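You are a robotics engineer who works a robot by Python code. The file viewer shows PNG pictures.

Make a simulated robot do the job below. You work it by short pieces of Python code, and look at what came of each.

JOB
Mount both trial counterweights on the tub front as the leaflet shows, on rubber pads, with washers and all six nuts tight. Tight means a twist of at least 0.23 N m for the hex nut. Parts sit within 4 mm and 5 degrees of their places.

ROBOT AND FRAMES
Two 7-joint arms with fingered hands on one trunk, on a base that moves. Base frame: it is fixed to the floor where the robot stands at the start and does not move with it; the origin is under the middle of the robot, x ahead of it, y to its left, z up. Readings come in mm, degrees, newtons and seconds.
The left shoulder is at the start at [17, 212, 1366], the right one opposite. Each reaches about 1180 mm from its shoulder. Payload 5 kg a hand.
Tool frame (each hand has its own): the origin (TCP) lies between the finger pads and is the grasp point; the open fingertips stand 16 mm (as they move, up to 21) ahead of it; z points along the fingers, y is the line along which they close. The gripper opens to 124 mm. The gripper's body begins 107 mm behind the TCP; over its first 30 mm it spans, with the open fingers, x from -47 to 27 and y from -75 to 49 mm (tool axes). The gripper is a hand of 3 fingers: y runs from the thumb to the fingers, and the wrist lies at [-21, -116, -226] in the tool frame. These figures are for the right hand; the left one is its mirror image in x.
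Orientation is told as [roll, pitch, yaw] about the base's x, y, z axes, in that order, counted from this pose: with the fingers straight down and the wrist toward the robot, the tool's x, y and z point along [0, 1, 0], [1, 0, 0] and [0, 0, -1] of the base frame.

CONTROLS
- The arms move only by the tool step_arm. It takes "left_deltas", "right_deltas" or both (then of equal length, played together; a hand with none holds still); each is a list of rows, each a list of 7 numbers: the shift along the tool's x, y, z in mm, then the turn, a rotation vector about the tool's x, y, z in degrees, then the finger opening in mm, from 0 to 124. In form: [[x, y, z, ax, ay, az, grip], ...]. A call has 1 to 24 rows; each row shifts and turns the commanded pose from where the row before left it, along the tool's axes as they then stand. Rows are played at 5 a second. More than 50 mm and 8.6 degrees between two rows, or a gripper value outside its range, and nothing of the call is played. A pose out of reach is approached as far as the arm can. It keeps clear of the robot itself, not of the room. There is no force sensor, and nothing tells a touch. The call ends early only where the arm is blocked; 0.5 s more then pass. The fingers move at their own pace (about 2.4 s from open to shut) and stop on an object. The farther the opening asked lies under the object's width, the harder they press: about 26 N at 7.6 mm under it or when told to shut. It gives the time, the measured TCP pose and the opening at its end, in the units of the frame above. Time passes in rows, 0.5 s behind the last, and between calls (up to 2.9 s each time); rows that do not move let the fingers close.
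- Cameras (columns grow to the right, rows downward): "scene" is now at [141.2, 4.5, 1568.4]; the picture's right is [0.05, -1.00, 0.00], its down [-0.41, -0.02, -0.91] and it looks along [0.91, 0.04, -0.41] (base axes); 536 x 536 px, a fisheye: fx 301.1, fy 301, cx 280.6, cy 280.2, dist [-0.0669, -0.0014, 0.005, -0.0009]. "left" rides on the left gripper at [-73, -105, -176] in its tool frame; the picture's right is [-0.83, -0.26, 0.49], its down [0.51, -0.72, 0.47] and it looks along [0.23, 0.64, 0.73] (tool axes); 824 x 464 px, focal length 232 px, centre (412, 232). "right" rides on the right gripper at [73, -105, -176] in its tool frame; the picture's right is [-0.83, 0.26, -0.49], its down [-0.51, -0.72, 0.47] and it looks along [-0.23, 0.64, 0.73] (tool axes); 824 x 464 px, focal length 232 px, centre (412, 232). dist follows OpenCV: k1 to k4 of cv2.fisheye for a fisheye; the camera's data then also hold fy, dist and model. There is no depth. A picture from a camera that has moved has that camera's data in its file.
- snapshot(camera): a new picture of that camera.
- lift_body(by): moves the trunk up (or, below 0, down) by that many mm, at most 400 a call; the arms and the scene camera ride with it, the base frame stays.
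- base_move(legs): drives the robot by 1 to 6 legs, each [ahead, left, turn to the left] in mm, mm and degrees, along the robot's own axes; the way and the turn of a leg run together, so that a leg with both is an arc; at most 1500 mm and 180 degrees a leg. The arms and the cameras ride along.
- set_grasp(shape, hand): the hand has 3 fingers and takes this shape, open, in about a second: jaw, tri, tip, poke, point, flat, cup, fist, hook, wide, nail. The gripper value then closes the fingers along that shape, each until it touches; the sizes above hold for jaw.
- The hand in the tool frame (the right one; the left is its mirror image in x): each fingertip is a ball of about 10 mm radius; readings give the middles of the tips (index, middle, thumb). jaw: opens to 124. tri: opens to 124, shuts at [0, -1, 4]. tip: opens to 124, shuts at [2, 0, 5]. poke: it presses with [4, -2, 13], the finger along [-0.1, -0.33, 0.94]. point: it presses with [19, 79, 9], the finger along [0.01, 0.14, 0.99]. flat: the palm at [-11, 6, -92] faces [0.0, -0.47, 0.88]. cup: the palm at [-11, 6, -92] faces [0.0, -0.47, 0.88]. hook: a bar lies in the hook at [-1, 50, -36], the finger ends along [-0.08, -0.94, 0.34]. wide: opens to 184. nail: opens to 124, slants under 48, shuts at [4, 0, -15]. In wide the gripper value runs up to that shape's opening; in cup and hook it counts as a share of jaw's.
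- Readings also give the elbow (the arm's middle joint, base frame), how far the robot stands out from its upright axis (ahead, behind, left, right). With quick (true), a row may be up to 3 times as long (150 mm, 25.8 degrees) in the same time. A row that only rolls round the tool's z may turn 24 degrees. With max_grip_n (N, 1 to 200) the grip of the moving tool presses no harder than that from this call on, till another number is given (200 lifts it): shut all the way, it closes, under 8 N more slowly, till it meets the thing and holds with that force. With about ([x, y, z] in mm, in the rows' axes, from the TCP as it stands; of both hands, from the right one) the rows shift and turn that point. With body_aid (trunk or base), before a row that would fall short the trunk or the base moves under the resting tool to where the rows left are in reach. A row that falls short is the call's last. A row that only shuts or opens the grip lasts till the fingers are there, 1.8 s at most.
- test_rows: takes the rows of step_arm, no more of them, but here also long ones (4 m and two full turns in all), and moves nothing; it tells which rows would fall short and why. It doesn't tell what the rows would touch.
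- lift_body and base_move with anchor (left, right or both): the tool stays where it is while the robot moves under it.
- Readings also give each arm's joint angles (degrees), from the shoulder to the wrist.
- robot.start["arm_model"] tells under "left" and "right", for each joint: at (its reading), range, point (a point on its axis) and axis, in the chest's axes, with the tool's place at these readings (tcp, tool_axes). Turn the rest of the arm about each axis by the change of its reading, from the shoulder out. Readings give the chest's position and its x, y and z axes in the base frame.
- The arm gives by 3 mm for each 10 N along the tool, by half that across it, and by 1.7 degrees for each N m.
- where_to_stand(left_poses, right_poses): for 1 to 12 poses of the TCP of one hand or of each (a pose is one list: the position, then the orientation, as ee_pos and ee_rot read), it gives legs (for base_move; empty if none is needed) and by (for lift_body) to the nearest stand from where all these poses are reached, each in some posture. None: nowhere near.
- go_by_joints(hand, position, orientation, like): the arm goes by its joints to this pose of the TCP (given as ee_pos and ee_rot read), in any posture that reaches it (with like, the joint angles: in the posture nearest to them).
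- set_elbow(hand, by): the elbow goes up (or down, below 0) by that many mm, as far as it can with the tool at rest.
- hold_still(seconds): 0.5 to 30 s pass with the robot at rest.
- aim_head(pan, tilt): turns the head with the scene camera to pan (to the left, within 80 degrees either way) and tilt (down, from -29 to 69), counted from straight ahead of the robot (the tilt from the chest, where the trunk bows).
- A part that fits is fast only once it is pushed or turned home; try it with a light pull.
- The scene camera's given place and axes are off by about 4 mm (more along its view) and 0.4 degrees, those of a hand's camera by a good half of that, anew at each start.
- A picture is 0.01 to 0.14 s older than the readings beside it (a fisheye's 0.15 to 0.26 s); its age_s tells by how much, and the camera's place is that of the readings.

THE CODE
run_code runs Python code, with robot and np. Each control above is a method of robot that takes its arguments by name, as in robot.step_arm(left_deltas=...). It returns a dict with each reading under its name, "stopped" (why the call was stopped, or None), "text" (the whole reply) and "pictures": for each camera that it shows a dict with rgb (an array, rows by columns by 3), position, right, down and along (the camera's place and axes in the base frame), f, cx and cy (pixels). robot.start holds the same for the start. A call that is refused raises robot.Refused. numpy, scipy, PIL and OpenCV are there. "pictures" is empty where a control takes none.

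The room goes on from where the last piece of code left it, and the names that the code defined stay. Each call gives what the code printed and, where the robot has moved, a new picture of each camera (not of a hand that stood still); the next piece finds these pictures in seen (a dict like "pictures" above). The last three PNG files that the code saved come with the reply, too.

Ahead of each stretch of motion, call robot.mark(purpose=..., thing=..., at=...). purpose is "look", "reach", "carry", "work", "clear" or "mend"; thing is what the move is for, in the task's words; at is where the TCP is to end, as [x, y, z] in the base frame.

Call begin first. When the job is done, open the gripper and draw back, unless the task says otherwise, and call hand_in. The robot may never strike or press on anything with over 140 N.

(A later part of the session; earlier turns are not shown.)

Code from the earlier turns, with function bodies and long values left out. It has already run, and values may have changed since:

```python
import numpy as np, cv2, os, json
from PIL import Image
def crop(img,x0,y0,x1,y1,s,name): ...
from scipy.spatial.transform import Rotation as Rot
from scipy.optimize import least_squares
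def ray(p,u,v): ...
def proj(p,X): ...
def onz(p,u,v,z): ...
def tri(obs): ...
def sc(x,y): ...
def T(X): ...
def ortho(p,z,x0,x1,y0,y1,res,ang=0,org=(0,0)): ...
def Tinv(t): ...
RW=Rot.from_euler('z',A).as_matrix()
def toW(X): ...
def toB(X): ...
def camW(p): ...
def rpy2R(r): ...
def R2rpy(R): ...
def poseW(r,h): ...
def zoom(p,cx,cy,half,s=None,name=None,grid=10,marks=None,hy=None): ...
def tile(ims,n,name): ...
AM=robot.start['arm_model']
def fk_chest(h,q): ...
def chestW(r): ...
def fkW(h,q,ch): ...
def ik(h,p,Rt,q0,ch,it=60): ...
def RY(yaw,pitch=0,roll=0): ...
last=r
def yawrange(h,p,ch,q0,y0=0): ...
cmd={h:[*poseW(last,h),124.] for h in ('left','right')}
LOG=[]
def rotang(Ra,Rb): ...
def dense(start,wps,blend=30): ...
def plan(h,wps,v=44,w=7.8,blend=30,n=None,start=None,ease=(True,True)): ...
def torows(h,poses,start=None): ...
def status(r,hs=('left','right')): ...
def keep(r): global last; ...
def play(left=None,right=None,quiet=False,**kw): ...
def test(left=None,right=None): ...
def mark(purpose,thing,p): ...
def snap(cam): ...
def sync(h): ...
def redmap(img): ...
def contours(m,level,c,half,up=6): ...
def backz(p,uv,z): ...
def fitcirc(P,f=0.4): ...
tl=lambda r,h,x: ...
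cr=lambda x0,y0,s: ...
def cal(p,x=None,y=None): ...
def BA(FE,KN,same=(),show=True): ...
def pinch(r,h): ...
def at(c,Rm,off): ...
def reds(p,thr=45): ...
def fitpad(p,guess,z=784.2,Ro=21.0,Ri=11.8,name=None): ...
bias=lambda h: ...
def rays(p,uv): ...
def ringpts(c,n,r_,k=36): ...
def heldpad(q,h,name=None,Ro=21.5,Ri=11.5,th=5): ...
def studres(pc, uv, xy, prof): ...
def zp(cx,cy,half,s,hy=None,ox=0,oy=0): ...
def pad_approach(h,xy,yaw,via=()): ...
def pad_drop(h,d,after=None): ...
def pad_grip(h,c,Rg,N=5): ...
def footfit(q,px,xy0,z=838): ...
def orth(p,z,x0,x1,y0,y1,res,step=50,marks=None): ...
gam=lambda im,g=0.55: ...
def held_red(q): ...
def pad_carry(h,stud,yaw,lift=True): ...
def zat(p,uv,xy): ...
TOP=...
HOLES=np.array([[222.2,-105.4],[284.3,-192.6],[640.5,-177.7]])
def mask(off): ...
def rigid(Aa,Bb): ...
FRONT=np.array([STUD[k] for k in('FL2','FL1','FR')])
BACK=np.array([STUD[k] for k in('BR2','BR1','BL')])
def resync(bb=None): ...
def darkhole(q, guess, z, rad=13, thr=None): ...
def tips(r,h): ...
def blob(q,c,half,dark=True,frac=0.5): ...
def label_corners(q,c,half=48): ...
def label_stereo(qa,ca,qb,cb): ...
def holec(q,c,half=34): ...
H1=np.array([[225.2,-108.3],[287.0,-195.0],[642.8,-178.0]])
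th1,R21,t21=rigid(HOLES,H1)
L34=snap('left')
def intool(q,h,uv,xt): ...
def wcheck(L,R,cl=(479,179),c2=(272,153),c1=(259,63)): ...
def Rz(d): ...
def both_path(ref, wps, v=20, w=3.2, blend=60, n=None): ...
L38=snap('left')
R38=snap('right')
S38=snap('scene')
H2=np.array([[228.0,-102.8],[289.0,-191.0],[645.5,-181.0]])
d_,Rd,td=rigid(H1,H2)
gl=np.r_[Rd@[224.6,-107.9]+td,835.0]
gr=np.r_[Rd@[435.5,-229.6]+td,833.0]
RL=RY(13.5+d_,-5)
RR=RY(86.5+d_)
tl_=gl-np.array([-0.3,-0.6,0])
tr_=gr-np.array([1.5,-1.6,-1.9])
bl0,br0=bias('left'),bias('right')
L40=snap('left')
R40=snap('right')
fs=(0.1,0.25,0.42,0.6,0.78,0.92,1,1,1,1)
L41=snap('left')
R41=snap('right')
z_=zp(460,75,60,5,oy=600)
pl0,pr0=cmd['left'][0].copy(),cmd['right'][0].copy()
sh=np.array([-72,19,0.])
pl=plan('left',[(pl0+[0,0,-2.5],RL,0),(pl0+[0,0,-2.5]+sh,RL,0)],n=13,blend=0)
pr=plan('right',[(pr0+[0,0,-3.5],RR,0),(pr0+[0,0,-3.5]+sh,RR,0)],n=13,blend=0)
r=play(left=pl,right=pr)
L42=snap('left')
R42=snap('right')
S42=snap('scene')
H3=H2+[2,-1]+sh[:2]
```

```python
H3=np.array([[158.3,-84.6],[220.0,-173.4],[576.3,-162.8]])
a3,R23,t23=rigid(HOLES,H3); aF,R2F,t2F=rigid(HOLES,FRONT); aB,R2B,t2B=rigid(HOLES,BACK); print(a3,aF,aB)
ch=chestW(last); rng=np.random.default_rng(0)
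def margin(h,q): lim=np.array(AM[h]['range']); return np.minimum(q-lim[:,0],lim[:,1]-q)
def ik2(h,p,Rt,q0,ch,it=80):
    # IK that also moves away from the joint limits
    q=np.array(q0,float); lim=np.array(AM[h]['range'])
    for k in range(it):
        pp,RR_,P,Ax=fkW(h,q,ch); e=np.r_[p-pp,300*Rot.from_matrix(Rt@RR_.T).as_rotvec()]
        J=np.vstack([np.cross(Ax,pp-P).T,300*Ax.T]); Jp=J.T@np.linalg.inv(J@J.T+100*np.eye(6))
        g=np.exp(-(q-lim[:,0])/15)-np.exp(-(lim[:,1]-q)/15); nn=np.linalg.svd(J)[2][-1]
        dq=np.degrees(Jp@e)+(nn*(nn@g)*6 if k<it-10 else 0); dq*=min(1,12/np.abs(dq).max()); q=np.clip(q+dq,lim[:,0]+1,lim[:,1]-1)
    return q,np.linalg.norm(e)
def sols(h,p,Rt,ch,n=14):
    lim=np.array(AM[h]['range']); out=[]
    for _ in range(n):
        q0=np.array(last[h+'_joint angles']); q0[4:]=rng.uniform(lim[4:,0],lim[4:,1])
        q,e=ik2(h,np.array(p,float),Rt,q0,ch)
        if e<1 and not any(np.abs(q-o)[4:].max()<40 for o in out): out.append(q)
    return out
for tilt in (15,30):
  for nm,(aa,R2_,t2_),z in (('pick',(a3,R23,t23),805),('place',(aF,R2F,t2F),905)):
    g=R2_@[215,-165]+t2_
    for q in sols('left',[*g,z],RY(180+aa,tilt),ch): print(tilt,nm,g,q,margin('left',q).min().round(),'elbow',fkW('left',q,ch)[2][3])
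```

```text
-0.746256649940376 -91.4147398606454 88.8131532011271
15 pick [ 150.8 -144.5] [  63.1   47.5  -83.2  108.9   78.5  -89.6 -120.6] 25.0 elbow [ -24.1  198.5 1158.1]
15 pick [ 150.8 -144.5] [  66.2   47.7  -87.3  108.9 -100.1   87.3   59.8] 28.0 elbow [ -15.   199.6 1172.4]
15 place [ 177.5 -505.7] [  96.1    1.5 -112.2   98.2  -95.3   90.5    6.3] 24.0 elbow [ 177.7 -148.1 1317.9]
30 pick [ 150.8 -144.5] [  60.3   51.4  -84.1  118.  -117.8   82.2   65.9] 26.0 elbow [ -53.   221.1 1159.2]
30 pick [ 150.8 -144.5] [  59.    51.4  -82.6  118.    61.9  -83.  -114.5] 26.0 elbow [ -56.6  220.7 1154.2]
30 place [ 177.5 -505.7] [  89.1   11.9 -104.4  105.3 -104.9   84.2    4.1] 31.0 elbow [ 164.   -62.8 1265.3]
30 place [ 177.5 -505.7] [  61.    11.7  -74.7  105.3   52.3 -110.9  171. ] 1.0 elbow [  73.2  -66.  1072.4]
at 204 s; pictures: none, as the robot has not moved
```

```python
def wpose(h,pw,yaw,pitch,off,T_):
    # hand pose from a point in the weight's own frame (z above its underside) and the tool point that is to be there
    a_,R2_,t2_,zb=T_; Rm=RY(yaw+a_,pitch); return at([*(R2_@np.array(pw[:2])+t2_),zb+pw[2]],Rm,off),Rm
GR=dict(pw=[505,-232,0.2],yaw=92.5,pitch=19,off=[-2,-1.6,4.2])
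GL=dict(pw=[188,-164,-16],yaw=0,pitch=-55,off=[0,-42,3.5])
Tp=(a3,R23,t23,820); Tf=(aF,R2F,t2F,925); Tf2=(aF,R2F,t2F,858)
for shift in ([0,0,0],[-40,0,0],[-60,40,0]):
  c2=(ch[0]+shift,ch[1]); print(shift)
  for h,G in (('left',GL),('right',GR)):
    q=np.array(last[h+'_joint angles'])
    for nm,T_ in (('pick',Tp),('over',Tf),('down',Tf2)):
        p,Rm=wpose(h,T_=T_,**G); q,e=ik2(h,p,Rm,q,c2,120); P=fkW(h,q,c2)[2]
        print(' ',h,nm,p,q,round(e,1),margin(h,q).min().round(),'elbow',P[3],'wrist',P[5])
```

```text
[0, 0, 0]
  left pick [ 145.  -143.4  840.4] [ -5.1  47.5 -43.6 119.2 -84.8 -53.8 111.8] 0.0 25.0 elbow [-370.4  200.5 1030.7] wrist [-105.8 -118.8  875. ]
  left over [ 178.6 -500.   945.4] [ 103.    15.4 -146.   100.4 -104.1  -59.5  171. ] 69.2 1.0 elbow [ 166.3  -19.4 1358.5] wrist [ 210.1 -268.4  994.7]
  left down [ 178.6 -500.   878.4] [  95.8   13.7 -146.    92.8 -106.6  -61.3  171. ] 72.2 1.0 elbow [ 164.8  -33.3 1299.9] wrist [ 211.6 -270.   928.3]
  right pick [ 437.8 -212.5  823.7] [ 70.8   2.1 -69.9  49.6  69.6 -71.9 -49.7] 0.0 25.0 elbow [ 129.7 -535.3 1141. ] wrist [ 460.3 -247.8 1074.5]
  right over [ 106.2 -791.9  928.7] [ 36.3  92.4 -54.3 126.   60.4 -52.3  44.7] 0.0 18.0 elbow [ -262.8 -1036.6  1368.4] wrist [  70.6 -814.  1179.5]
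  right down [ 106.2 -791.9  861.7] [ 32.9  87.5 -57.  121.6  53.5 -49.2  46.8] 0.0 22.0 elbow [ -248.1 -1033.8  1328. ] wrist [  70.6 -814.  1112.5]
[-40, 0, 0]
  left pick [ 145.  -143.4  840.4] [ -1.7  45.4 -42.1 116.7 -82.  -50.4 110.4] 0.0 27.0 elbow [-392.   188.6 1016. ] wrist [-105.8 -118.8  875. ]
  left over [ 178.6 -500.   945.4] [ 103.7   13.5 -146.    95.  -104.5  -61.8  171. ] 100.1 1.0 elbow [ 130.   -35.2 1364.5] wrist [ 209.9 -275.9 1001.2]
  left down [ 178.6 -500.   878.4] [  96.5   11.9 -146.    87.5 -106.7  -63.6  171. ] 102.2 1.0 elbow [ 128.6  -48.6 1305. ] wrist [ 211.7 -276.9  934.4]
  right pick [ 437.8 -212.5  823.7] [ 73.6  -4.2 -67.2  34.3  70.7 -70.9 -58.8] 0.0 19.0 elbow [  96.  -483.1 1165.4] wrist [ 460.3 -247.8 1074.5]
  right over [ 106.2 -791.9  928.7] [ 37.6  87.3 -51.3 121.5  62.4 -56.8  41.1] 0.0 23.0 elbow [ -282.5 -1033.6  1332.6] wrist [  70.6 -814.  1179.5]
  right down [ 106.2 -791.9  861.7] [ 34.5  83.  -54.1 117.2  56.3 -53.   42.4] 0.0 27.0 elbow [ -270.9 -1028.2  1296.4] wrist [  70.6 -814.  1112.5]
[-60, 40, 0]
  left pick [ 145.  -143.4  840.4] [  2.5  41.2 -45.  115.3 -79.9 -50.7 105.6] 0.0 29.0 elbow [-390.5  200.7  989.8] wrist [-105.8 -118.8  875. ]
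  left over [ 178.6 -500.   945.4] [ 103.3    8.8 -146.    90.6 -101.5  -61.9  171. ] 104.2 1.0 elbow [ 116.6  -34.2 1361. ] wrist [ 207.5 -272.5  998.7]
  left down [ 178.6 -500.   878.4] [  96.     7.3 -146.    83.  -103.9  -63.4  171. ] 108.0 1.0 elbow [ 113.4  -46.4 1300.7] wrist [ 209.1 -274.4  933.1]
  right pick [ 437.8 -212.5  823.7] [ 74.   -3.  -64.4  31.3  70.3 -71.7 -63.5] 0.0 20.0 elbow [  79.5 -453.6 1169.3] wrist [ 460.3 -247.8 1074.5]
  right over [ 106.2 -791.9  928.7] [ 34.7  87.4 -47.2 115.9  66.7 -55.2  34.3] 0.0 28.0 elbow [-303.8 -993.8 1333.9] wrist [  70.5 -814.  1179.5]
  right down [ 106.2 -791.9  861.7] [ 32.1  83.  -50.  111.8  61.2 -51.5  35.3] 0.0 32.0 elbow [-292.7 -988.5 1296.6] wrist [  70.5 -814.  1112.5]
at 204 s; pictures: none, as the robot has not moved
```

```python
pr,RR=wpose('right',T_=Tp,**GR)
mark('reach','trial counterweight',pr)
pl0,pr0=cmd['left'][0].copy(),cmd['right'][0].copy(); RR0=cmd['right'][1]
r=play(left=[[pl0-[0,0,1],RL,156]]*4,right=[[pr0-[0,0,2],RR0,76]]*4,quiet=True); print(r['left_grip_width'],r['right_grip_width'])
pl=plan('left',[(pl0+[0,0,70],RL,156),(np.array([110,-70,985.]),RY(12,0),150)],n=9)
prr=plan('right',[(pr0+[0,0,55],RR0,76),(pr+[0,0,85],RR,80)],n=9)
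r=play(left=pl,right=prr)
r=robot.set_grasp(shape='hook',hand='left'); keep(r); status(r,['left']); cmd['left'][2]=124
print(r['text'])
L43=snap('left'); R43=snap('right'); S43=snap('scene')
ch=chestW(last)
ph=np.array([60,-140,960.]); Rh=RY(180,22)
qt,e=ik2('left',ph,Rh,[60,51,-84,118,-118,82,66],ch); print(qt,e)
q0=np.array(last['left_joint angles'])
for t in np.linspace(0,1,7):
    f_=fkW('left',q0+(qt-q0)*t,ch); print(round(t,2),f_[0],f_[2][5],f_[2][3])
print(fkW('right',last['right_joint angles'],ch)[2][[3,5]])
```

```text
158.8 77.2
t209.2 left p [123.9 -74.3 965.2] rpy [ 0.2 -0.9 12. ] dp [ 13.9  -4.3 -19.8] dr [0.38, -0.84, 0.0] g 150.0 tips [[-8.6, 85.2, -4.5], [15.7, 84.9, -2.8], [-0.3, -85.0, -5.3]]
t209.2 right p [ 435.2 -213.2  905.6] rpy [ 0.  17.8 91. ] dp [-2.6 -0.7 -3.1] dr [1.2, 0.03, -0.75] g 80.6 tips [[9.5, 48.7, 4.7], [-15.3, 49.4, 5.0], [0.1, -50.4, 3.7]]
t210.8 left p [123.9 -74.2 965.6] rpy [ 0.2 -0.9 12. ] dp [ 13.9  -4.2 -19.4] dr [0.38, -0.84, 0.0] g 40.0 tips [[-11.8, 43.6, -17.8], [15.3, 50.0, -8.8], [-62.5, 58.6, -50.9]]
t: 210.8
left_ee_pos: [691.8, -79.9, 965.6]
left_ee_rot: [0.2, -0.9, 53.0]
left_grip_width: 40.0
left_shape: hook
left_fingertips: [[-11.8, 43.6, -17.8], [15.3, 50.0, -8.8], [-62.5, 58.6, -50.9]]
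left_joint angles: [18.8, 64.1, -32.6, 143.7, 21.0, -85.6, 70.7]
left_elbow: [176.0, -49.7, 1144.9]
right_ee_pos: [1017.7, 19.6, 906.6]
right_ee_rot: [0.0, 17.8, 132.0]
right_grip_width: 80.6
right_shape: jaw
right_fingertips: [[9.5, 48.7, 4.7], [-15.3, 49.4, 5.0], [0.1, -50.4, 3.7]]
right_joint angles: [65.0, -0.2, -47.7, 58.4, 52.4, -87.1, -49.5]
right_elbow: [976.5, -428.3, 1109.2]
trunk travel left (down, up): [-549.0, 15.0]
robot x, y, heading: [539.9, -575.8, 41.9]
stands out: [828.0, 260.0, 723.0, 292.0]
chest position: [537.5, -577.7, 1370.8]
chest axes: [[0.7328, 0.6569, -0.1772], [-0.6675, 0.7446, 0.0], [0.132, 0.1183, 0.9842]]
head pan, tilt: [-0.1, 48.0]
[ 81.2  58.8 -93.2 135.5 -96.3  87.   76.1] 3.7481437114957946e-13
0.0 [122.3 -74.8 966.2] [   1.3  -79.5 1189.9] [-245.4  286.2 1148. ]
0.17 [ 218.9 -178.8 1059. ] [  16.9  -99.3 1191.6] [-206.9  281.  1151.5]
0.33 [ 211.8 -292.  1150.4] [  31.5 -118.1 1194.6] [-168.7  275.9 1162.4]
0.5 [ 126.1 -374.1 1169.5] [  45.1 -134.8 1198.4] [-132.1  271.  1180.5]
0.67 [  35.4 -380.2 1100.7] [  57.8 -148.2 1202.6] [ -98.6  266.3 1205.7]
0.83 [   8.7 -292.5 1000.7] [  70.3 -157.4 1207.2] [ -69.6  262.  1237.3]
1.0 [  60. -140.  960.] [  82.8 -161.3 1212.4] [ -46.1  258.  1274.6]
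[[ 108.  -525.6 1111.2]
 [ 455.9 -255.1 1157.1]]
at 211 s; pictures: scene, right, left
```

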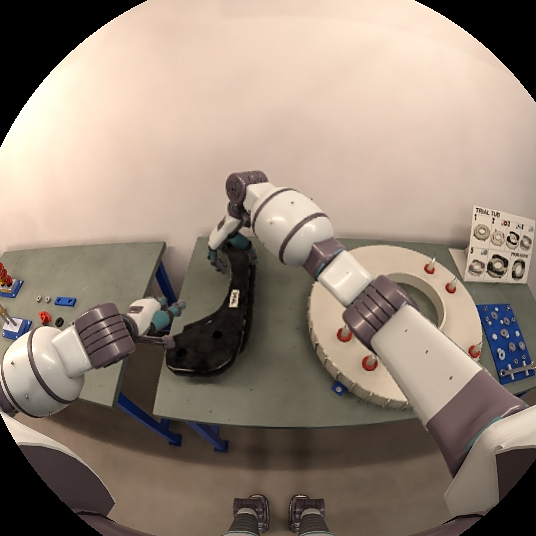

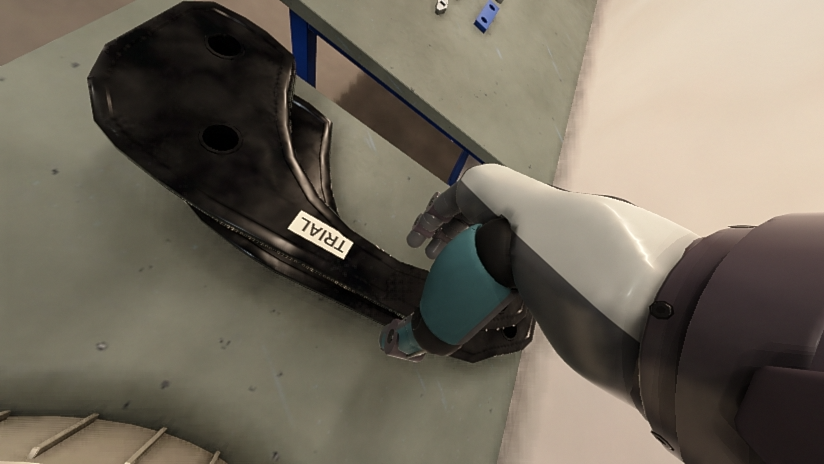

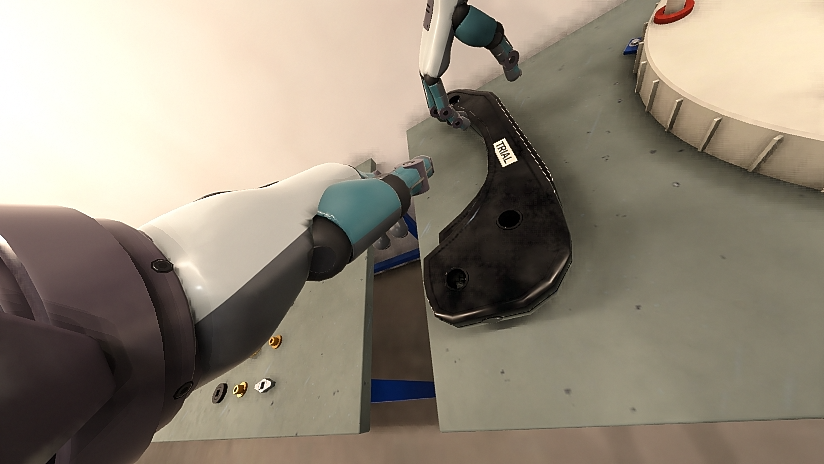

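```python
print({k:v for k,v in LOG[-2].items() if k not in robot.start or k=='stopped'})
GL=dict(pw=[207,-159,21.5],yaw=180,pitch=55,off=[0,0,0])
for nm,T_ in (('pre',(a3,R23,t23+[-35,0],930)),('pick',Tp),('up',(a3,R23,t23,930)),('over',Tf),('down',Tf2)):
    p,Rm=wpose('left',T_=T_,**GL)
    for q in sols('left',p,Rm,ch,10): print(nm,p,q,margin('left',q).min().round(),'elbow',fkW('left',q,ch)[2][3],'wrist',fkW('left',q,ch)[2][5])
```

```text
{'stopped': None, 'left hand out of reach, approached as far as the arm can': 'row 8 (row 8: joint 4 at its end (1 is at the shoulder); short by 17.0 mm and 1.0 degrees)', "left joints allow a turn about the tool's z of": [260.0, -30.0], "right joints allow a turn about the tool's z of": [160.0, -40.0]}
pick [ 142.9 -138.4  841.5] [  25.4   51.6  -52.8  131.4 -154.    85.    61.6] 10.0 elbow [-203.5  221.8 1064.3] wrist [  24.3 -158.2 1065.6]
pick [ 142.9 -138.4  841.5] [ -3.6 -16.8   5.4 131.4 -10.9 -97.4 163.4] 6.0 elbow [-375.6 -273.1  913.1] wrist [  24.2 -158.2 1065.6]
pick [ 142.9 -138.4  841.5] [  13.    43.1  -37.2  131.4   21.9  -90.2 -130. ] 13.0 elbow [-261.2  175.3 1005.2] wrist [  24.2 -158.2 1065.6]
up [ 142.9 -138.4  951.5] [   4.8  -19.1    4.6  140.6  -16.5 -114.   159.5] 1.0 elbow [-307.  -290.7  912.9] wrist [  24.2 -158.2 1175.6]
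up [ 142.9 -138.4  951.5] [  70.5   61.   -90.8  140.6 -137.8   81.4   81.7] 3.0 elbow [ -80.6  267.9 1236.6] wrist [  24.3 -158.2 1175.6]
up [ 142.9 -138.4  951.5] [  5.1 -21.6   5.8 140.6 161.7 113.2 -23.3] 1.0 elbow [-304.2 -309.4  919.7] wrist [  24.3 -158.1 1175.6]
up [ 142.9 -138.4  951.5] [  56.7   60.2  -75.6  140.6   40.9  -86.3 -103.7] 3.0 elbow [-108.4  264.4 1189.6] wrist [  24.2 -158.1 1175.6]
over [ 183.7 -497.9  946.5] [  68.9   26.9  -80.7  113.9 -114.8   78.1   -9.1] 30.0 elbow [  75.7   53.9 1142.2] wrist [ 165.3 -379.1 1170.6]
over [ 183.7 -497.9  946.5] [ 52.9  22.1 -62.8 113.9  56.3 -92.4 162.8] 9.0 elbow [  16.    18.5 1044. ] wrist [ 165.3 -379.  1170.6]
down [ 183.7 -497.9  879.5] [  64.4   26.5  -82.9  109.7 -119.4   73.9  -12.1] 34.0 elbow [  57.3   50.6 1111.4] wrist [ 165.3 -379.1 1103.6]
down [ 183.7 -497.9  879.5] [ 40.2  17.6 -54.4 109.7  45.5 -94.8 152.3] 20.0 elbow [-53.9 -16.  975.2] wrist [ 165.3 -379.  1103.6]
at 211 s; pictures: none, as the robot has not moved
```

```python
_status=status
def status(r,hs=('left','right')):
    _status(r,hs)
    for k in r:
        if k not in robot.start and 'allow a turn' not in k: print('NOTE',k,r[k])
def play(left=None,right=None,quiet=False,**kw):
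    d={h:x for h,x in (('left',left),('right',right)) if x is not None}
    n=max(len(x) for x in d.values())
    for h in d: d[h]=list(d[h])+[d[h][-1]]*(n-len(d[h]))
    k=int(np.ceil(n/24)); m=int(np.ceil(n/k))
    for i in range(0,n,m):
        args={h+'_deltas':torows(h,d[h][i:i+m]) for h in d}
        r=robot.step_arm(**args,**kw)
        for h in d: cmd[h]=list(d[h][i:i+m][-1])
        keep(r)
        if r.get('stopped') or any('out of reach' in k_ or 'short' in k_ for k_ in r):
            status(r,d.keys()); raise RuntimeError('stopped or short')
    if not quiet: status(r,d.keys())
    return r
ppre,Rpre=wpose('left',T_=(a3,R23,t23+[-33,0],925),**GL)
mark('reach','trial counterweight',ppre)
r=robot.base_move(legs=[[0,0,14]],anchor='right'); keep(r); resync(); status(r)
ch=chestW(last); print(ch[0],last['robot x, y, heading'])
qt,e=ik2('left',ppre,Rpre,[60,55,-85,135,-140,82,75],ch); print(qt,e)
q0=np.array(last['left_joint angles'])
for t in np.linspace(0,1,7):
    f_=fkW('left',q0+(qt-q0)*t,ch); print(round(t,2),f_[0],f_[2][5],f_[2][3])
print(fkW('right',last['right_joint angles'],ch)[2][[3,5]])
```

```text
t213.4 left p [ 44.5  23.5 965.1] rpy [ 0.1 -0.9 26.2] dp [0. 0. 0.] dr [0.0, 0.0, 0.0] g 40.0 tips [[-11.6, 41.9, -19.2], [15.1, 47.6, -11.9], [-62.0, 59.2, -51.0]]
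t213.4 right p [ 435.3 -212.4  906.1] rpy [-0.3 17.6 91.3] dp [0. 0. 0.] dr [0.0, 0.0, 0.0] g 80.6 tips [[9.5, 48.7, 4.7], [-15.3, 49.4, 5.0], [0.1, -50.4, 3.7]]
[-318.7 -347.9 1370. ] [540.5, -573.5, 55.7]
[  74.3   48.2  -95.2  138.1 -137.4   82.7   77.5] 4.202991916520629e-13
0.0 [ 44.4  25.3 965.6] [ -72.2   -8.6 1189.1] [-400.6  285.9 1147.4]
0.17 [ 168.4  -56.7 1066.3] [ -56.2  -35.8 1183.9] [-360.5  282.7 1136.5]
0.33 [ 181.3 -185.6 1163.1] [ -41.6  -64.5 1180.8] [-316.8  279.6 1133.7]
0.5 [ 109.8 -305.7 1168.5] [ -29.5  -93.1 1179. ] [-271.   276.3 1139.7]
0.67 [  38.4 -344.6 1074.2] [ -20.2 -119.6 1177.3] [-225.1  272.6 1154.9]
0.83 [  39.8 -274.5  964.2] [ -13.5 -142.  1174.6] [-181.   268.2 1179.3]
1.0 [ 109.9 -138.4  946.5] [  -8.7 -158.2 1170.6] [-140.4  262.8 1212.6]
[[ 139.1 -554.4 1079.6]
 [ 455.7 -253.8 1155.2]]
at 213 s; pictures: scene, left
```

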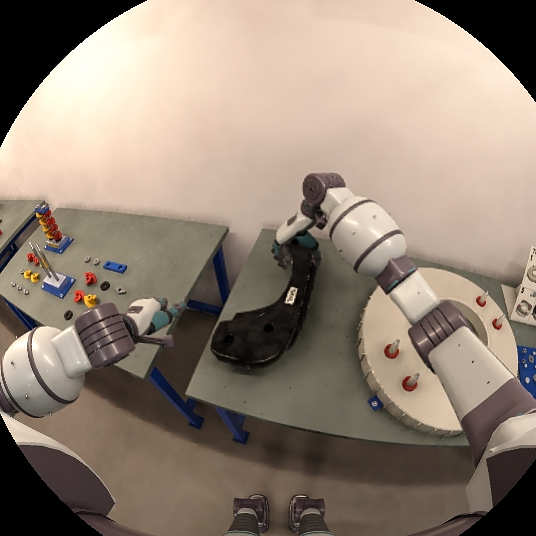

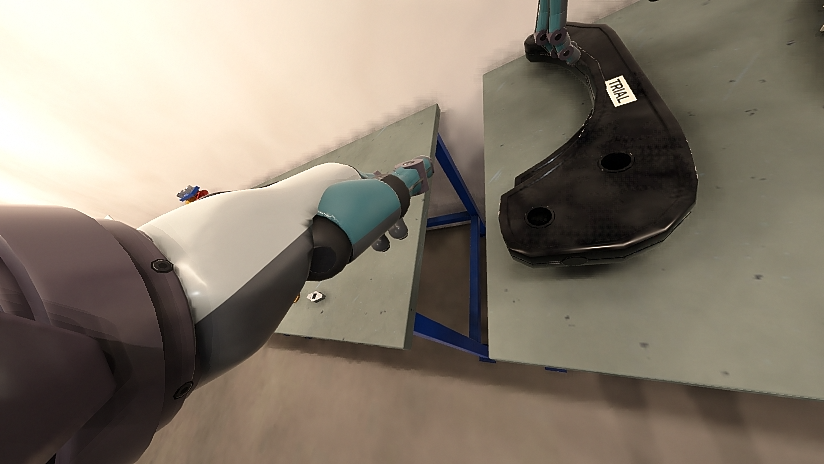

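```python
def gbj(h,p,Rm,like):
    r=robot.go_by_joints(hand=h,position=[float(x) for x in toB(p)],orientation=[float(x) for x in R2rpy(RW@Rm)],like=[float(x) for x in like])
    keep(r); cmd[h][0]=np.array(p,float); cmd[h][1]=Rm; status(r,[h]); print(r[h+'_joint angles']); return r
r=robot.set_grasp(shape='jaw',hand='left'); keep(r); cmd['left'][2]=124
ppre=np.array([105,-138.4,950.])
qt,e=ik2('left',ppre,Rpre,qt,ch); print(qt)
r=gbj('left',ppre,Rpre,qt)
L44=snap('left'); R44=snap('right'); S44=snap('scene')
print([darkhole(L44,h_,859) for h_ in H3],[darkhole(R44,h_,859) for h_ in H3])
Image.fromarray(np.hstack([gam(orth(p,859,70,640,-280,-20,0.6,step=25,marks=np.vstack([TOP@R23.T+t23,H3]))) for p in (L44,R44,S44)])).save('a.png')
```

```text
[  79.    48.1 -100.1  138.9 -136.8   80.9   80.4]
t219.7 left p [ 105.1 -138.2  951. ] rpy [  0.   55.2 179.1] dp [0.1 0.2 1. ] dr [-0.0, -0.2, -0.15] g 123.2 tips [[-9.0, 70.6, 3.9], [15.6, 71.2, 5.3], [-0.6, -70.5, 1.7]]
[79.7, 48.2, -101.1, 138.9, -136.8, 80.2, 80.5]
[(array([158.6, -88.8]), np.float64(0.8266214265735752)), (array([ 218.8, -176.4]), np.float64(0.9327363384365959)), (array([ 569. , -153.6]), np.float64(0.33637269181478646))] [(array([158.1, -84.1]), np.float64(0.589434171871219)), (array([ 218.2, -172.2]), np.float64(0.8429008894919664)), (array([ 574.3, -163.8]), np.float64(0.1236855731835766))]
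at 220 s; pictures: scene, left, a.png
```

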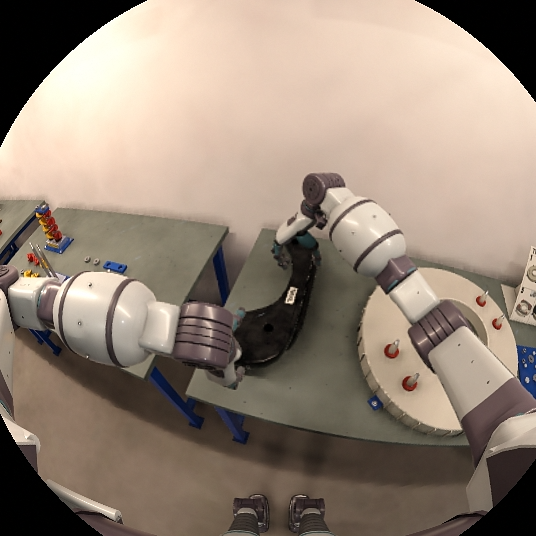

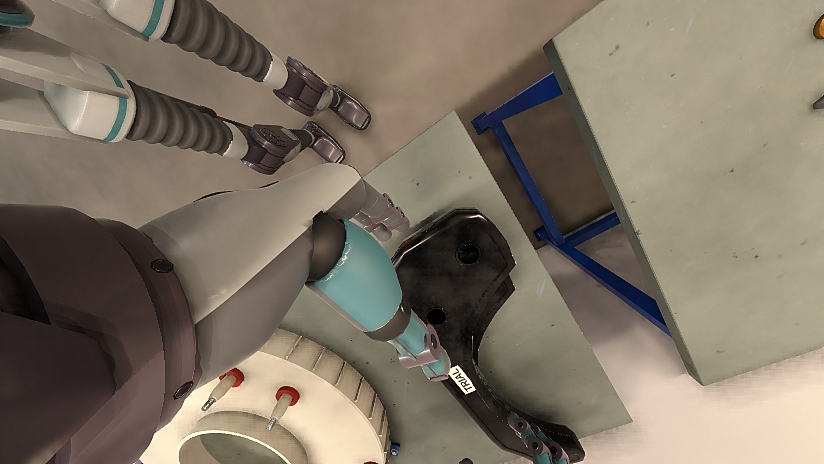

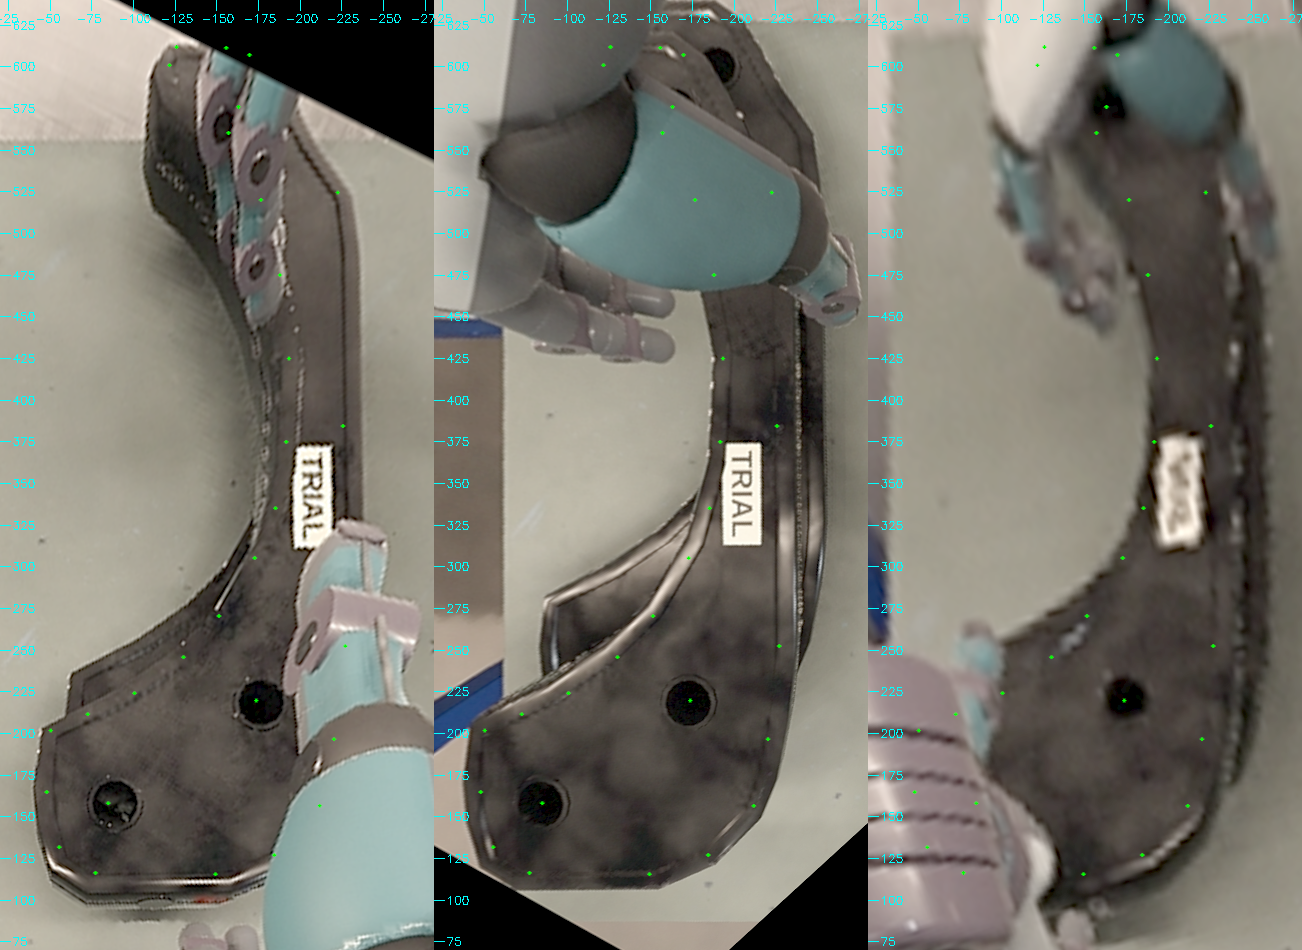

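```python
plg,RL=wpose('left',T_=Tp,**GL); prg,RR=wpose('right',T_=Tp,**GR); print(plg,prg)
mark('reach','trial counterweight',plg)
a_=plg+[-35,0,-2.5]
pl=plan('left',[(a_+[0,0,60],RL,74),(a_,RL,74)],n=11,blend=10)
for x in pl: x[2]=74
pr=plan('right',[(prg+[0,0,50],RR,88),(prg,RR,88)],n=11,blend=10)
for x in pr: x[2]=88
r=play(left=pl,right=pr)
print(tips(r,'left')); print(tips(r,'right'))
L45=snap('left'); R45=snap('right'); S45=snap('scene')
tile([gam(zoom(L45,420,250,90,5)),gam(zoom(R45,410,270,90,5))],2,'a.png')
```

```text
[ 142.9 -138.4  841.5] [ 437.8 -212.5  823.7]
t222.9 left p [ 108.7 -138.8  838.7] rpy [  0.1  55.2 179.2] dp [ 0.9 -0.4 -0.3] dr [-0.06, -0.2, -0.14] g 73.9 tips [[-7.4, 46.1, 4.5], [15.8, 46.9, 5.3], [-0.4, -47.9, 3.7]]
t222.9 right p [ 437.2 -213.2  823.1] rpy [ 0.1 19.  91.8] dp [-0.7 -0.7 -0.6] dr [-0.0, 0.09, 0.01] g 89.9 tips [[9.8, 53.5, 5.5], [-15.7, 53.8, 4.4], [-0.7, -55.3, 3.6]]
[[  86.2 -131.1  798.3]
 [  86.1 -154.3  797.2]
 [ 139.1 -138.8  875.9]]
[[ 425.8 -164.7  800.5]
 [ 451.3 -163.3  801.4]
 [ 439.5 -266.6  837.7]]
at 223 s; pictures: scene, right, left, a.png
```

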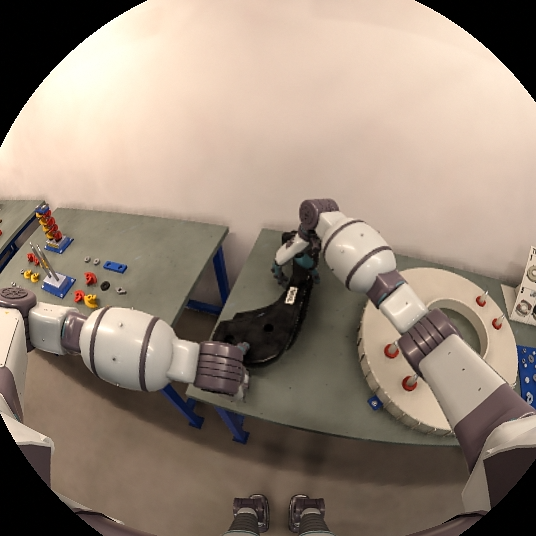

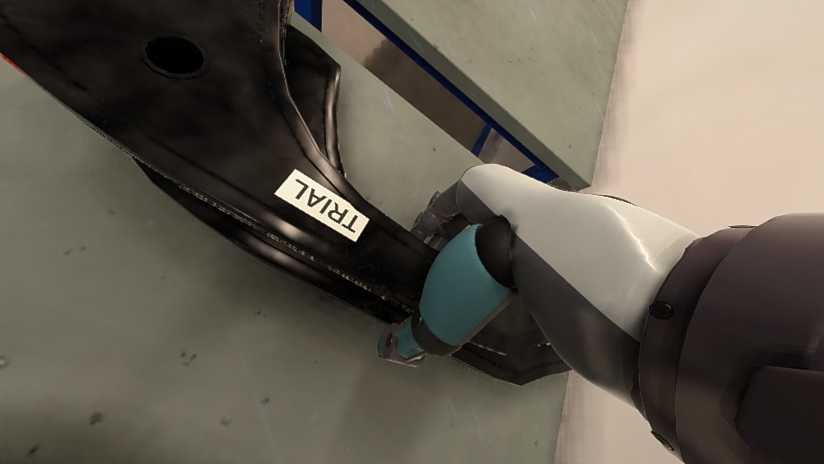

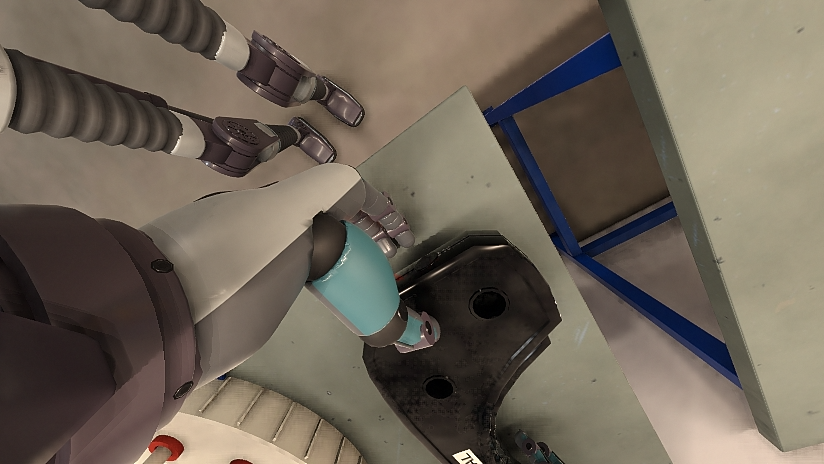

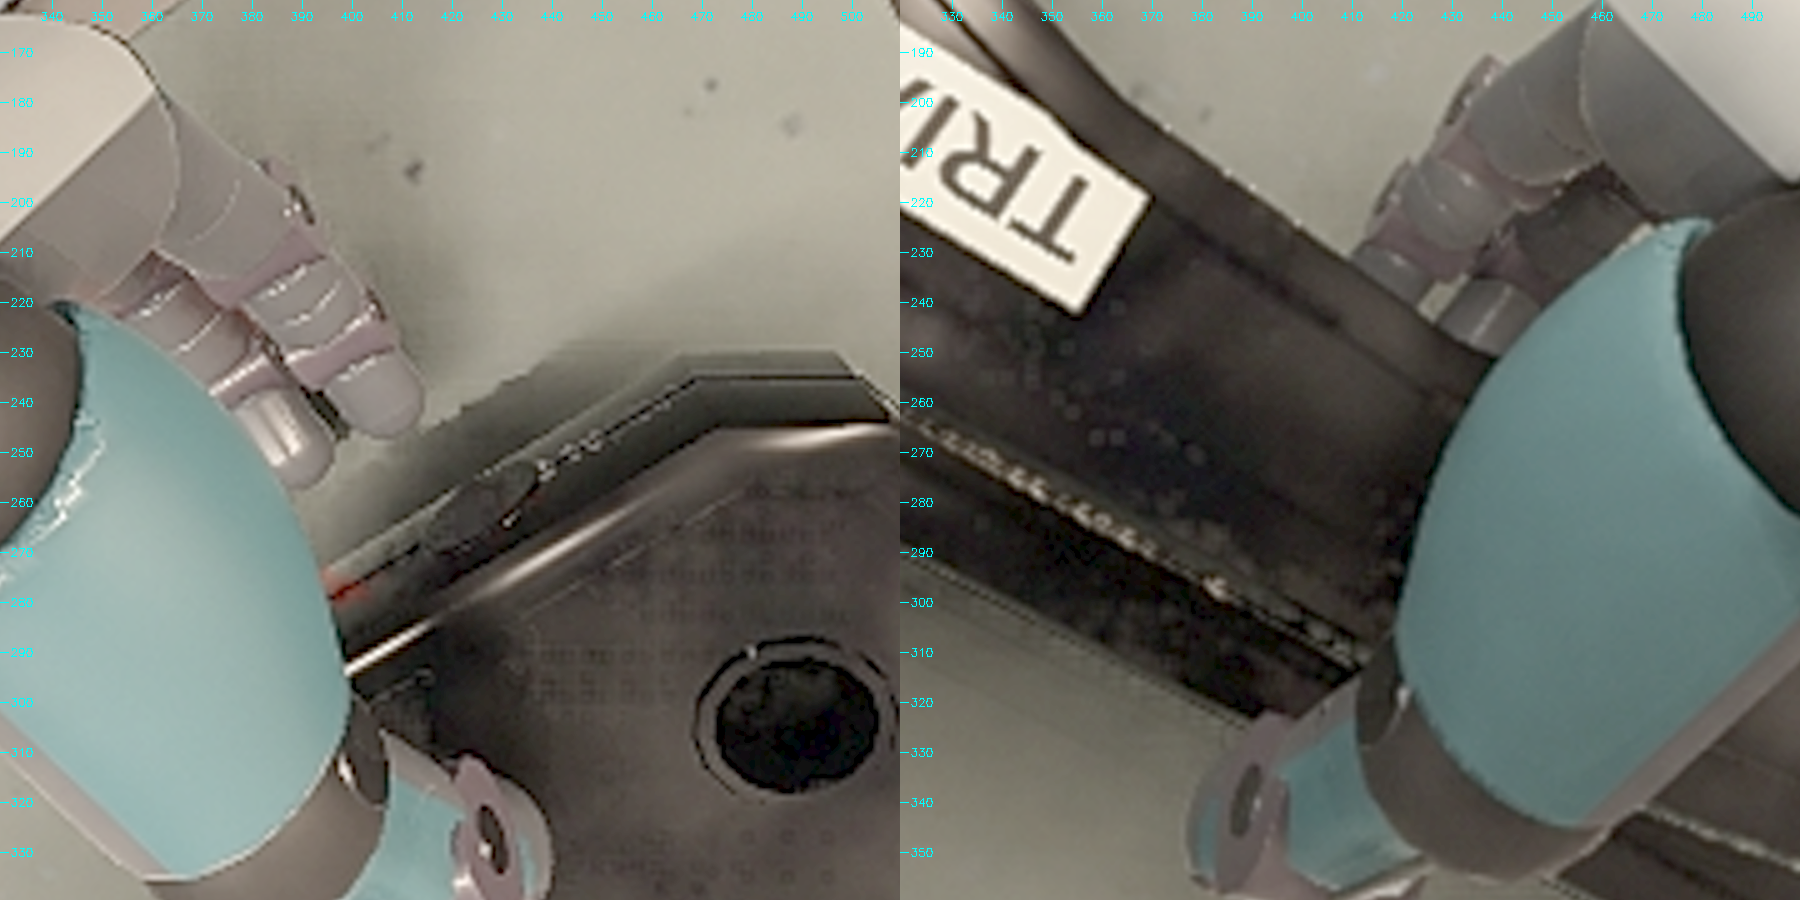

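```python
a_=plg+[0,0,-2.5]
pl=plan('left',[(a_,RL,74)],n=6)+[[a_+[0,0,z],RL,60] for z in (1,2,2.5,2.5,2.5,2.5,2.5)]
r=play(left=pl,right=[[prg,RR,0]]*13,max_grip_n=200); r0=r
print(tips(r,'left')); print(tips(r,'right')); bl0,br0=bias('left'),bias('right')
L46=snap('left'); R46=snap('right')
mark('carry','trial counterweight',wpose('left',T_=Tf2,**GL)[0])
fs=(0.1,0.25,0.42,0.6,0.78,0.92,1,1,1)
r=play(left=[[plg+[0,0,22*f],RL,60] for f in fs],right=[[prg+[0,0,22*f],RR,0] for f in fs])
print(tips(r,'left')); print(tips(r,'right')); print('sag',bias('left')-bl0,bias('right')-br0, chestW(r)[0])
L47=snap('left'); R47=snap('right')
tile([gam(p['rgb']) for p in (L46,R46,L47,R47)],2,'a.png')
```

```text
t226.0 left p [ 143.5 -137.8  840.7] rpy [  0.1  55.2 179.2] dp [ 0.7  0.7 -0.8] dr [-0.06, -0.2, -0.14] g 60.5 tips [[-7.8, 41.1, 5.5], [15.3, 39.9, 3.6], [0.4, -41.3, 3.9]]
t226.0 right p [ 437.5 -215.4  821.6] rpy [ 0.2 19.1 91.9] dp [-0.3 -2.9 -2.1] dr [-0.11, 0.19, 0.08] g 38.8 tips [[8.1, 26.6, 4.0], [-16.3, 22.8, 4.4], [-0.1, -32.9, 2.7]]
[[ 124.7 -129.7  803.8]
 [ 123.5 -152.8  805.9]
 [ 170.3 -138.5  872.4]]
[[ 428.6 -191.8  809.1]
 [ 453.1 -194.8  809.9]
 [ 438.7 -247.3  829.8]]
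t228.3 left p [ 144.4 -136.3  860.3] rpy [  0.5  55.6 179.5] dp [ 1.5  2.1 -3.2] dr [-0.29, -0.6, -0.16] g 60.0 tips [[-8.2, 40.4, 5.2], [16.3, 38.8, 5.6], [0.4, -41.3, 3.9]]
t228.3 right p [ 441.3 -214.3  844.7] rpy [ 0.2 20.2 91.6] dp [ 3.5 -1.8 -1. ] dr [-1.2, 0.15, -0.22] g 37.8 tips [[7.5, 28.3, 5.3], [-16.5, 24.7, 5.0], [-0.9, -30.8, 1.7]]
[[ 126.  -128.   824. ]
 [ 126.9 -152.5  825.2]
 [ 171.  -136.9  892.2]]
[[ 433.1 -189.7  830. ]
 [ 457.2 -192.4  831.4]
 [ 443.  -243.7  853.7]]
sag [ 0.9  1.5 -2.4] [3.7 1.1 1.1] [-314.  -347.3 1371.1]
at 228 s; pictures: scene, right, left, a.png
```

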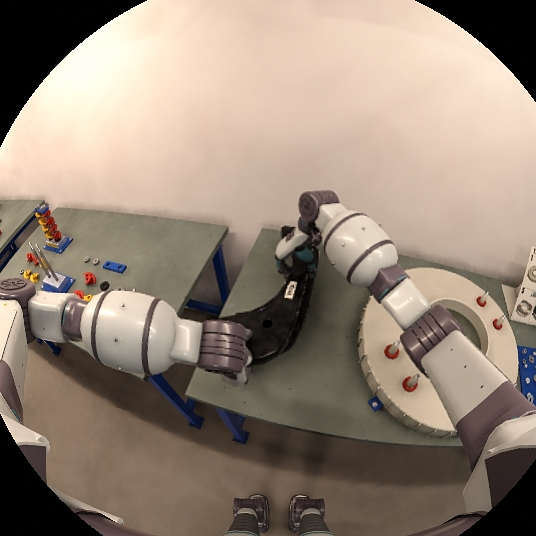

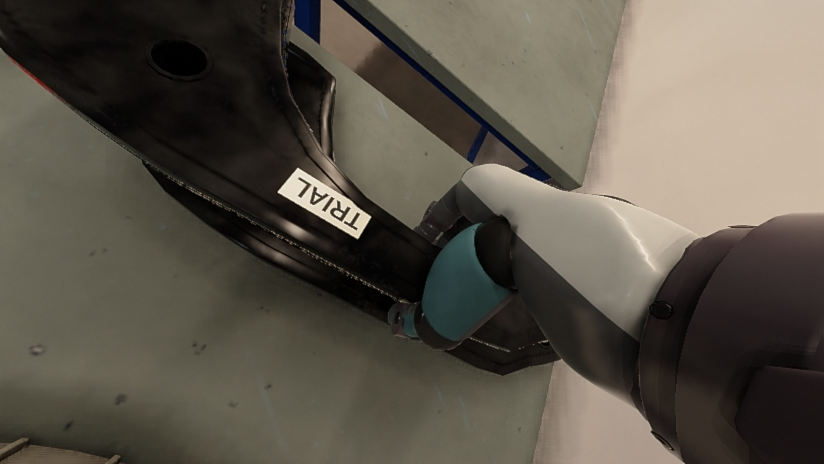

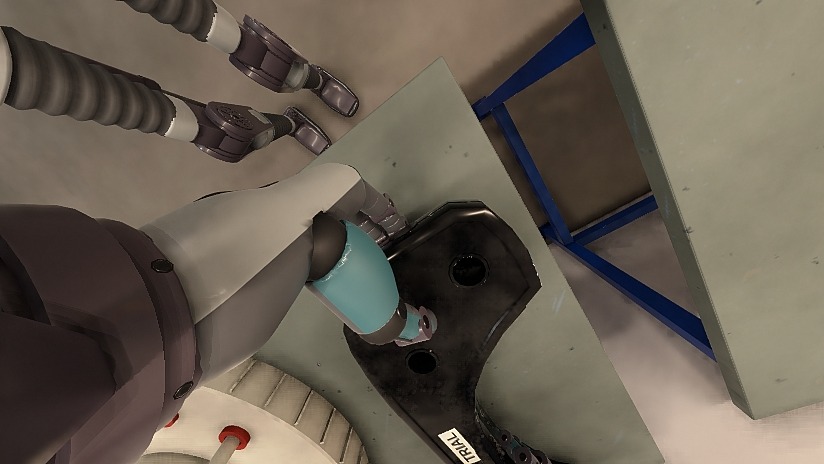

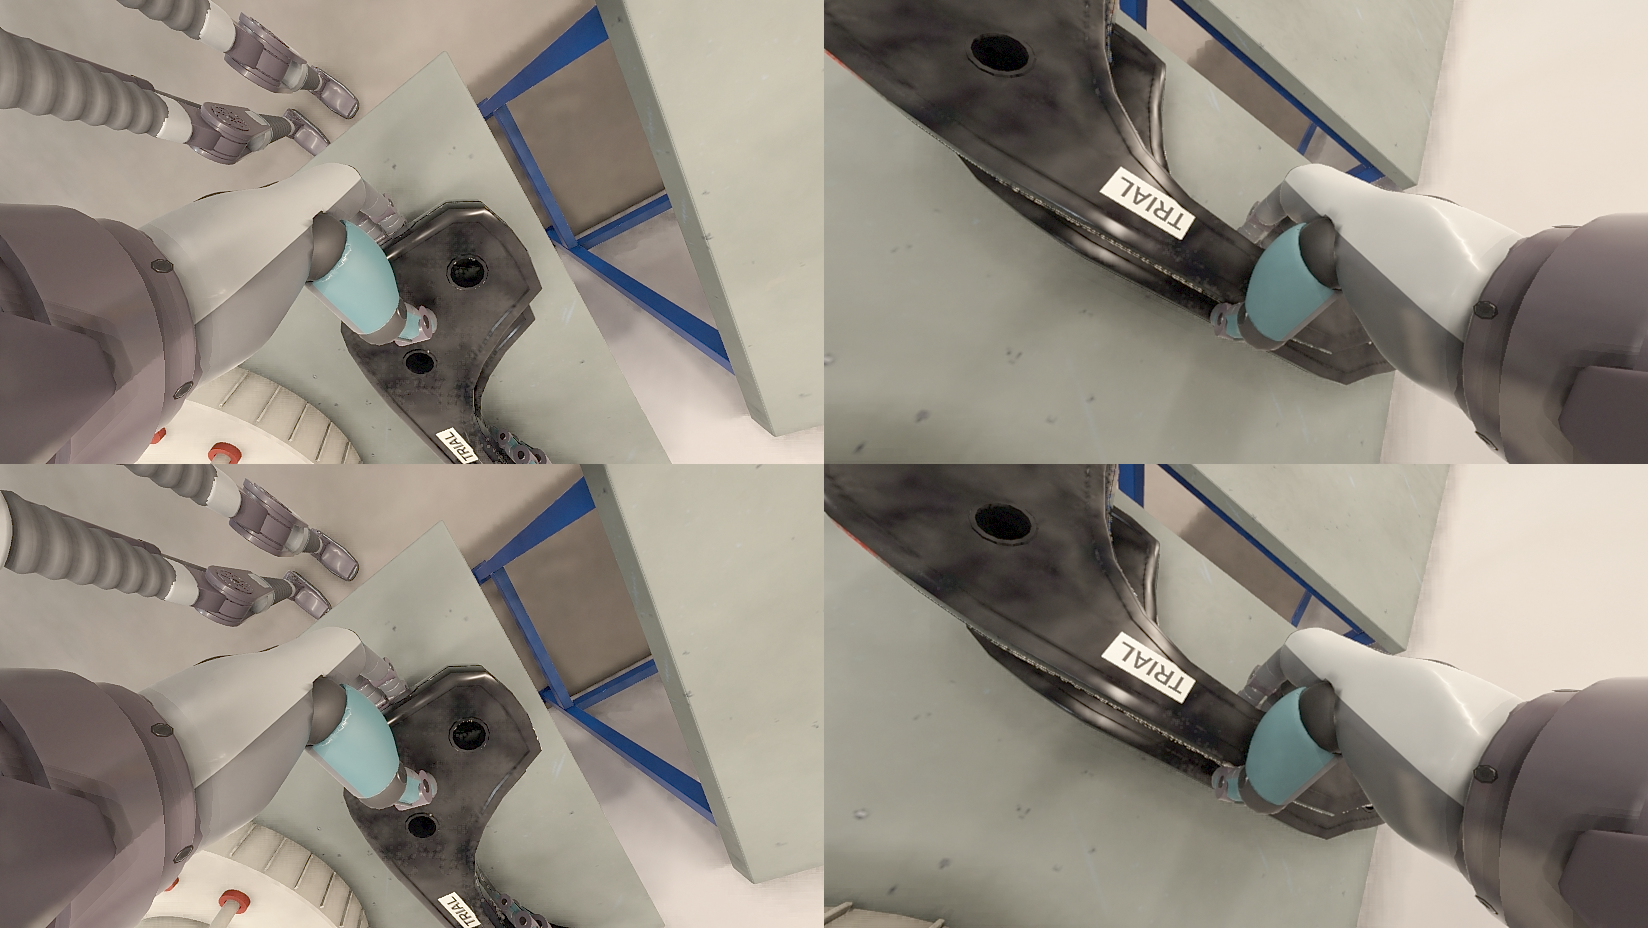

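```python
LAB=np.array([[440.6,-231.6,36.8],[378.6,-233.2,36.8],[378.1,-211.0,36.8],[440.0,-209.6,36.8]])
HM=np.c_[HOLES,[39.5]*3]
def wfit(T0,views,name=None,zs=3):
    # T0: (R, t) of the weight; views: list of (picture, hole indices, use label)
    obs=[]
    for q,hs,lab in views:
        pc=cal(q)
        for i in hs:
            X=T0[0]@HM[i]+T0[1]; c,sc_=darkhole(q,X[:2],X[2]); obs.append((pc,HM[i],proj(pc,[*c,X[2]]),1.0 if q['cam']!='scene' else 1.0))
        if lab:
            U=proj(pc,LAB@T0[0].T+T0[1]); C=label_corners(q,U.mean(0),int(np.abs(U-U.mean(0)).max()+12))
            for u,X in zip(U,LAB): obs.append((pc,X,C[np.linalg.norm((C-C.mean(0))-(u-U.mean(0)),axis=1).argmin()],0.6))
    c0=T0[0]@[367,-184,20]+T0[1]
    def TT(x):
        Rr=Rot.from_rotvec(x[3:],degrees=True).as_matrix(); return Rr@T0[0],Rr@(T0[1]-c0)+c0+x[:3]
    def res(x):
        Rm,t=TT(x); return np.r_[np.concatenate([(proj(pc,Rm@X+t)-u)*w for pc,X,u,w in obs]),x[:3]/15,x[3:]/4]
    s=least_squares(res,np.zeros(6),loss='soft_l1'); Rm,t=TT(s.x)
    print('fit res',np.round(s.fun[:-6],1).tolist()); print('holes (underside)',np.round(np.c_[HOLES,[0]*3]@Rm.T+t,1).tolist(),'rpy',Rot.from_matrix(Rm).as_euler('xyz',degrees=True))
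    return Rm,t
T47=wfit((Rz(a3),np.r_[t23,840]),[(L47,(0,1),False),(R47,(1,),True)])
def both_path(ref,wps,n,blend=60,ramp=0.25,v=20,w=3.2):
    ref=np.array(ref,float)
    P=plan(None,[(p,Rz(a) if np.isscalar(a) else a,0) for p,a in wps],v=v,w=w,blend=blend,start=[ref,np.eye(3),0],n=600,ease=(False,False))
    u=(np.arange(n)+.5)/n; sp=np.minimum(1,np.minimum(u,1-u)/ramp); s=np.cumsum(sp)/sp.sum()
    P=[P[max(0,int(round(x*600))-1)] for x in s]
    return {h:[[p+Rm@(cmd[h][0]-ref),Rm@cmd[h][1],cmd[h][2]] for p,Rm,_ in P] for h in ('left','right')},P
CW=np.array([367,-184,0.])
com=T47[0]@CW+T47[1]; print(com)
pp,P=both_path(com,[(np.r_[com[:2],935],0)],n=12)
r=play(**pp)
L48=snap('left'); R48=snap('right')
T48=wfit((T47[0],T47[1]+[0,0,935-com[2]]),[(L48,(0,1),False),(R48,(1,),True)])
```

```text
fit res [0.9, -0.3, 1.0, 0.1, -2.0, 0.5, 0.1, -0.2, 0.4, 0.2, -0.5, 1.0, 0.3, -0.9]
holes (underside) [[159.7, -85.8, 837.1], [221.8, -173.1, 838.1], [577.9, -158.6, 832.2]] rpy [-1.3  0.9 -0.1]
[ 304.5 -164.6  836.6]
t231.0 left p [ 145.3 -135.9  956.5] rpy [  0.6  55.5 179.5] dp [ 2.4  2.6 -5.4] dr [-0.35, -0.5, -0.25] g 60.0 tips [[-10.0, 39.9, 5.3], [16.3, 38.8, 5.6], [0.4, -41.3, 3.9]]
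t231.0 right p [ 440.6 -214.6  941.3] rpy [ 0.3 20.2 91.6] dp [ 2.8 -2.1 -2.8] dr [-1.21, 0.25, -0.25] g 38.1 tips [[7.5, 28.3, 5.3], [-16.5, 24.7, 5.0], [-0.9, -30.8, 1.7]]
fit res [0.1, -0.2, 0.4, -1.0, -1.3, -0.1, 0.1, 17.9, 1.2, -0.6, 0.0, -0.2, 8.6, 3.5]
holes (underside) [[158.4, -83.4, 935.6], [220.4, -170.6, 933.6], [576.6, -156.1, 933.6]] rpy [ 1.3  0.1 -0.1]
at 231 s; pictures: scene, right, left
```

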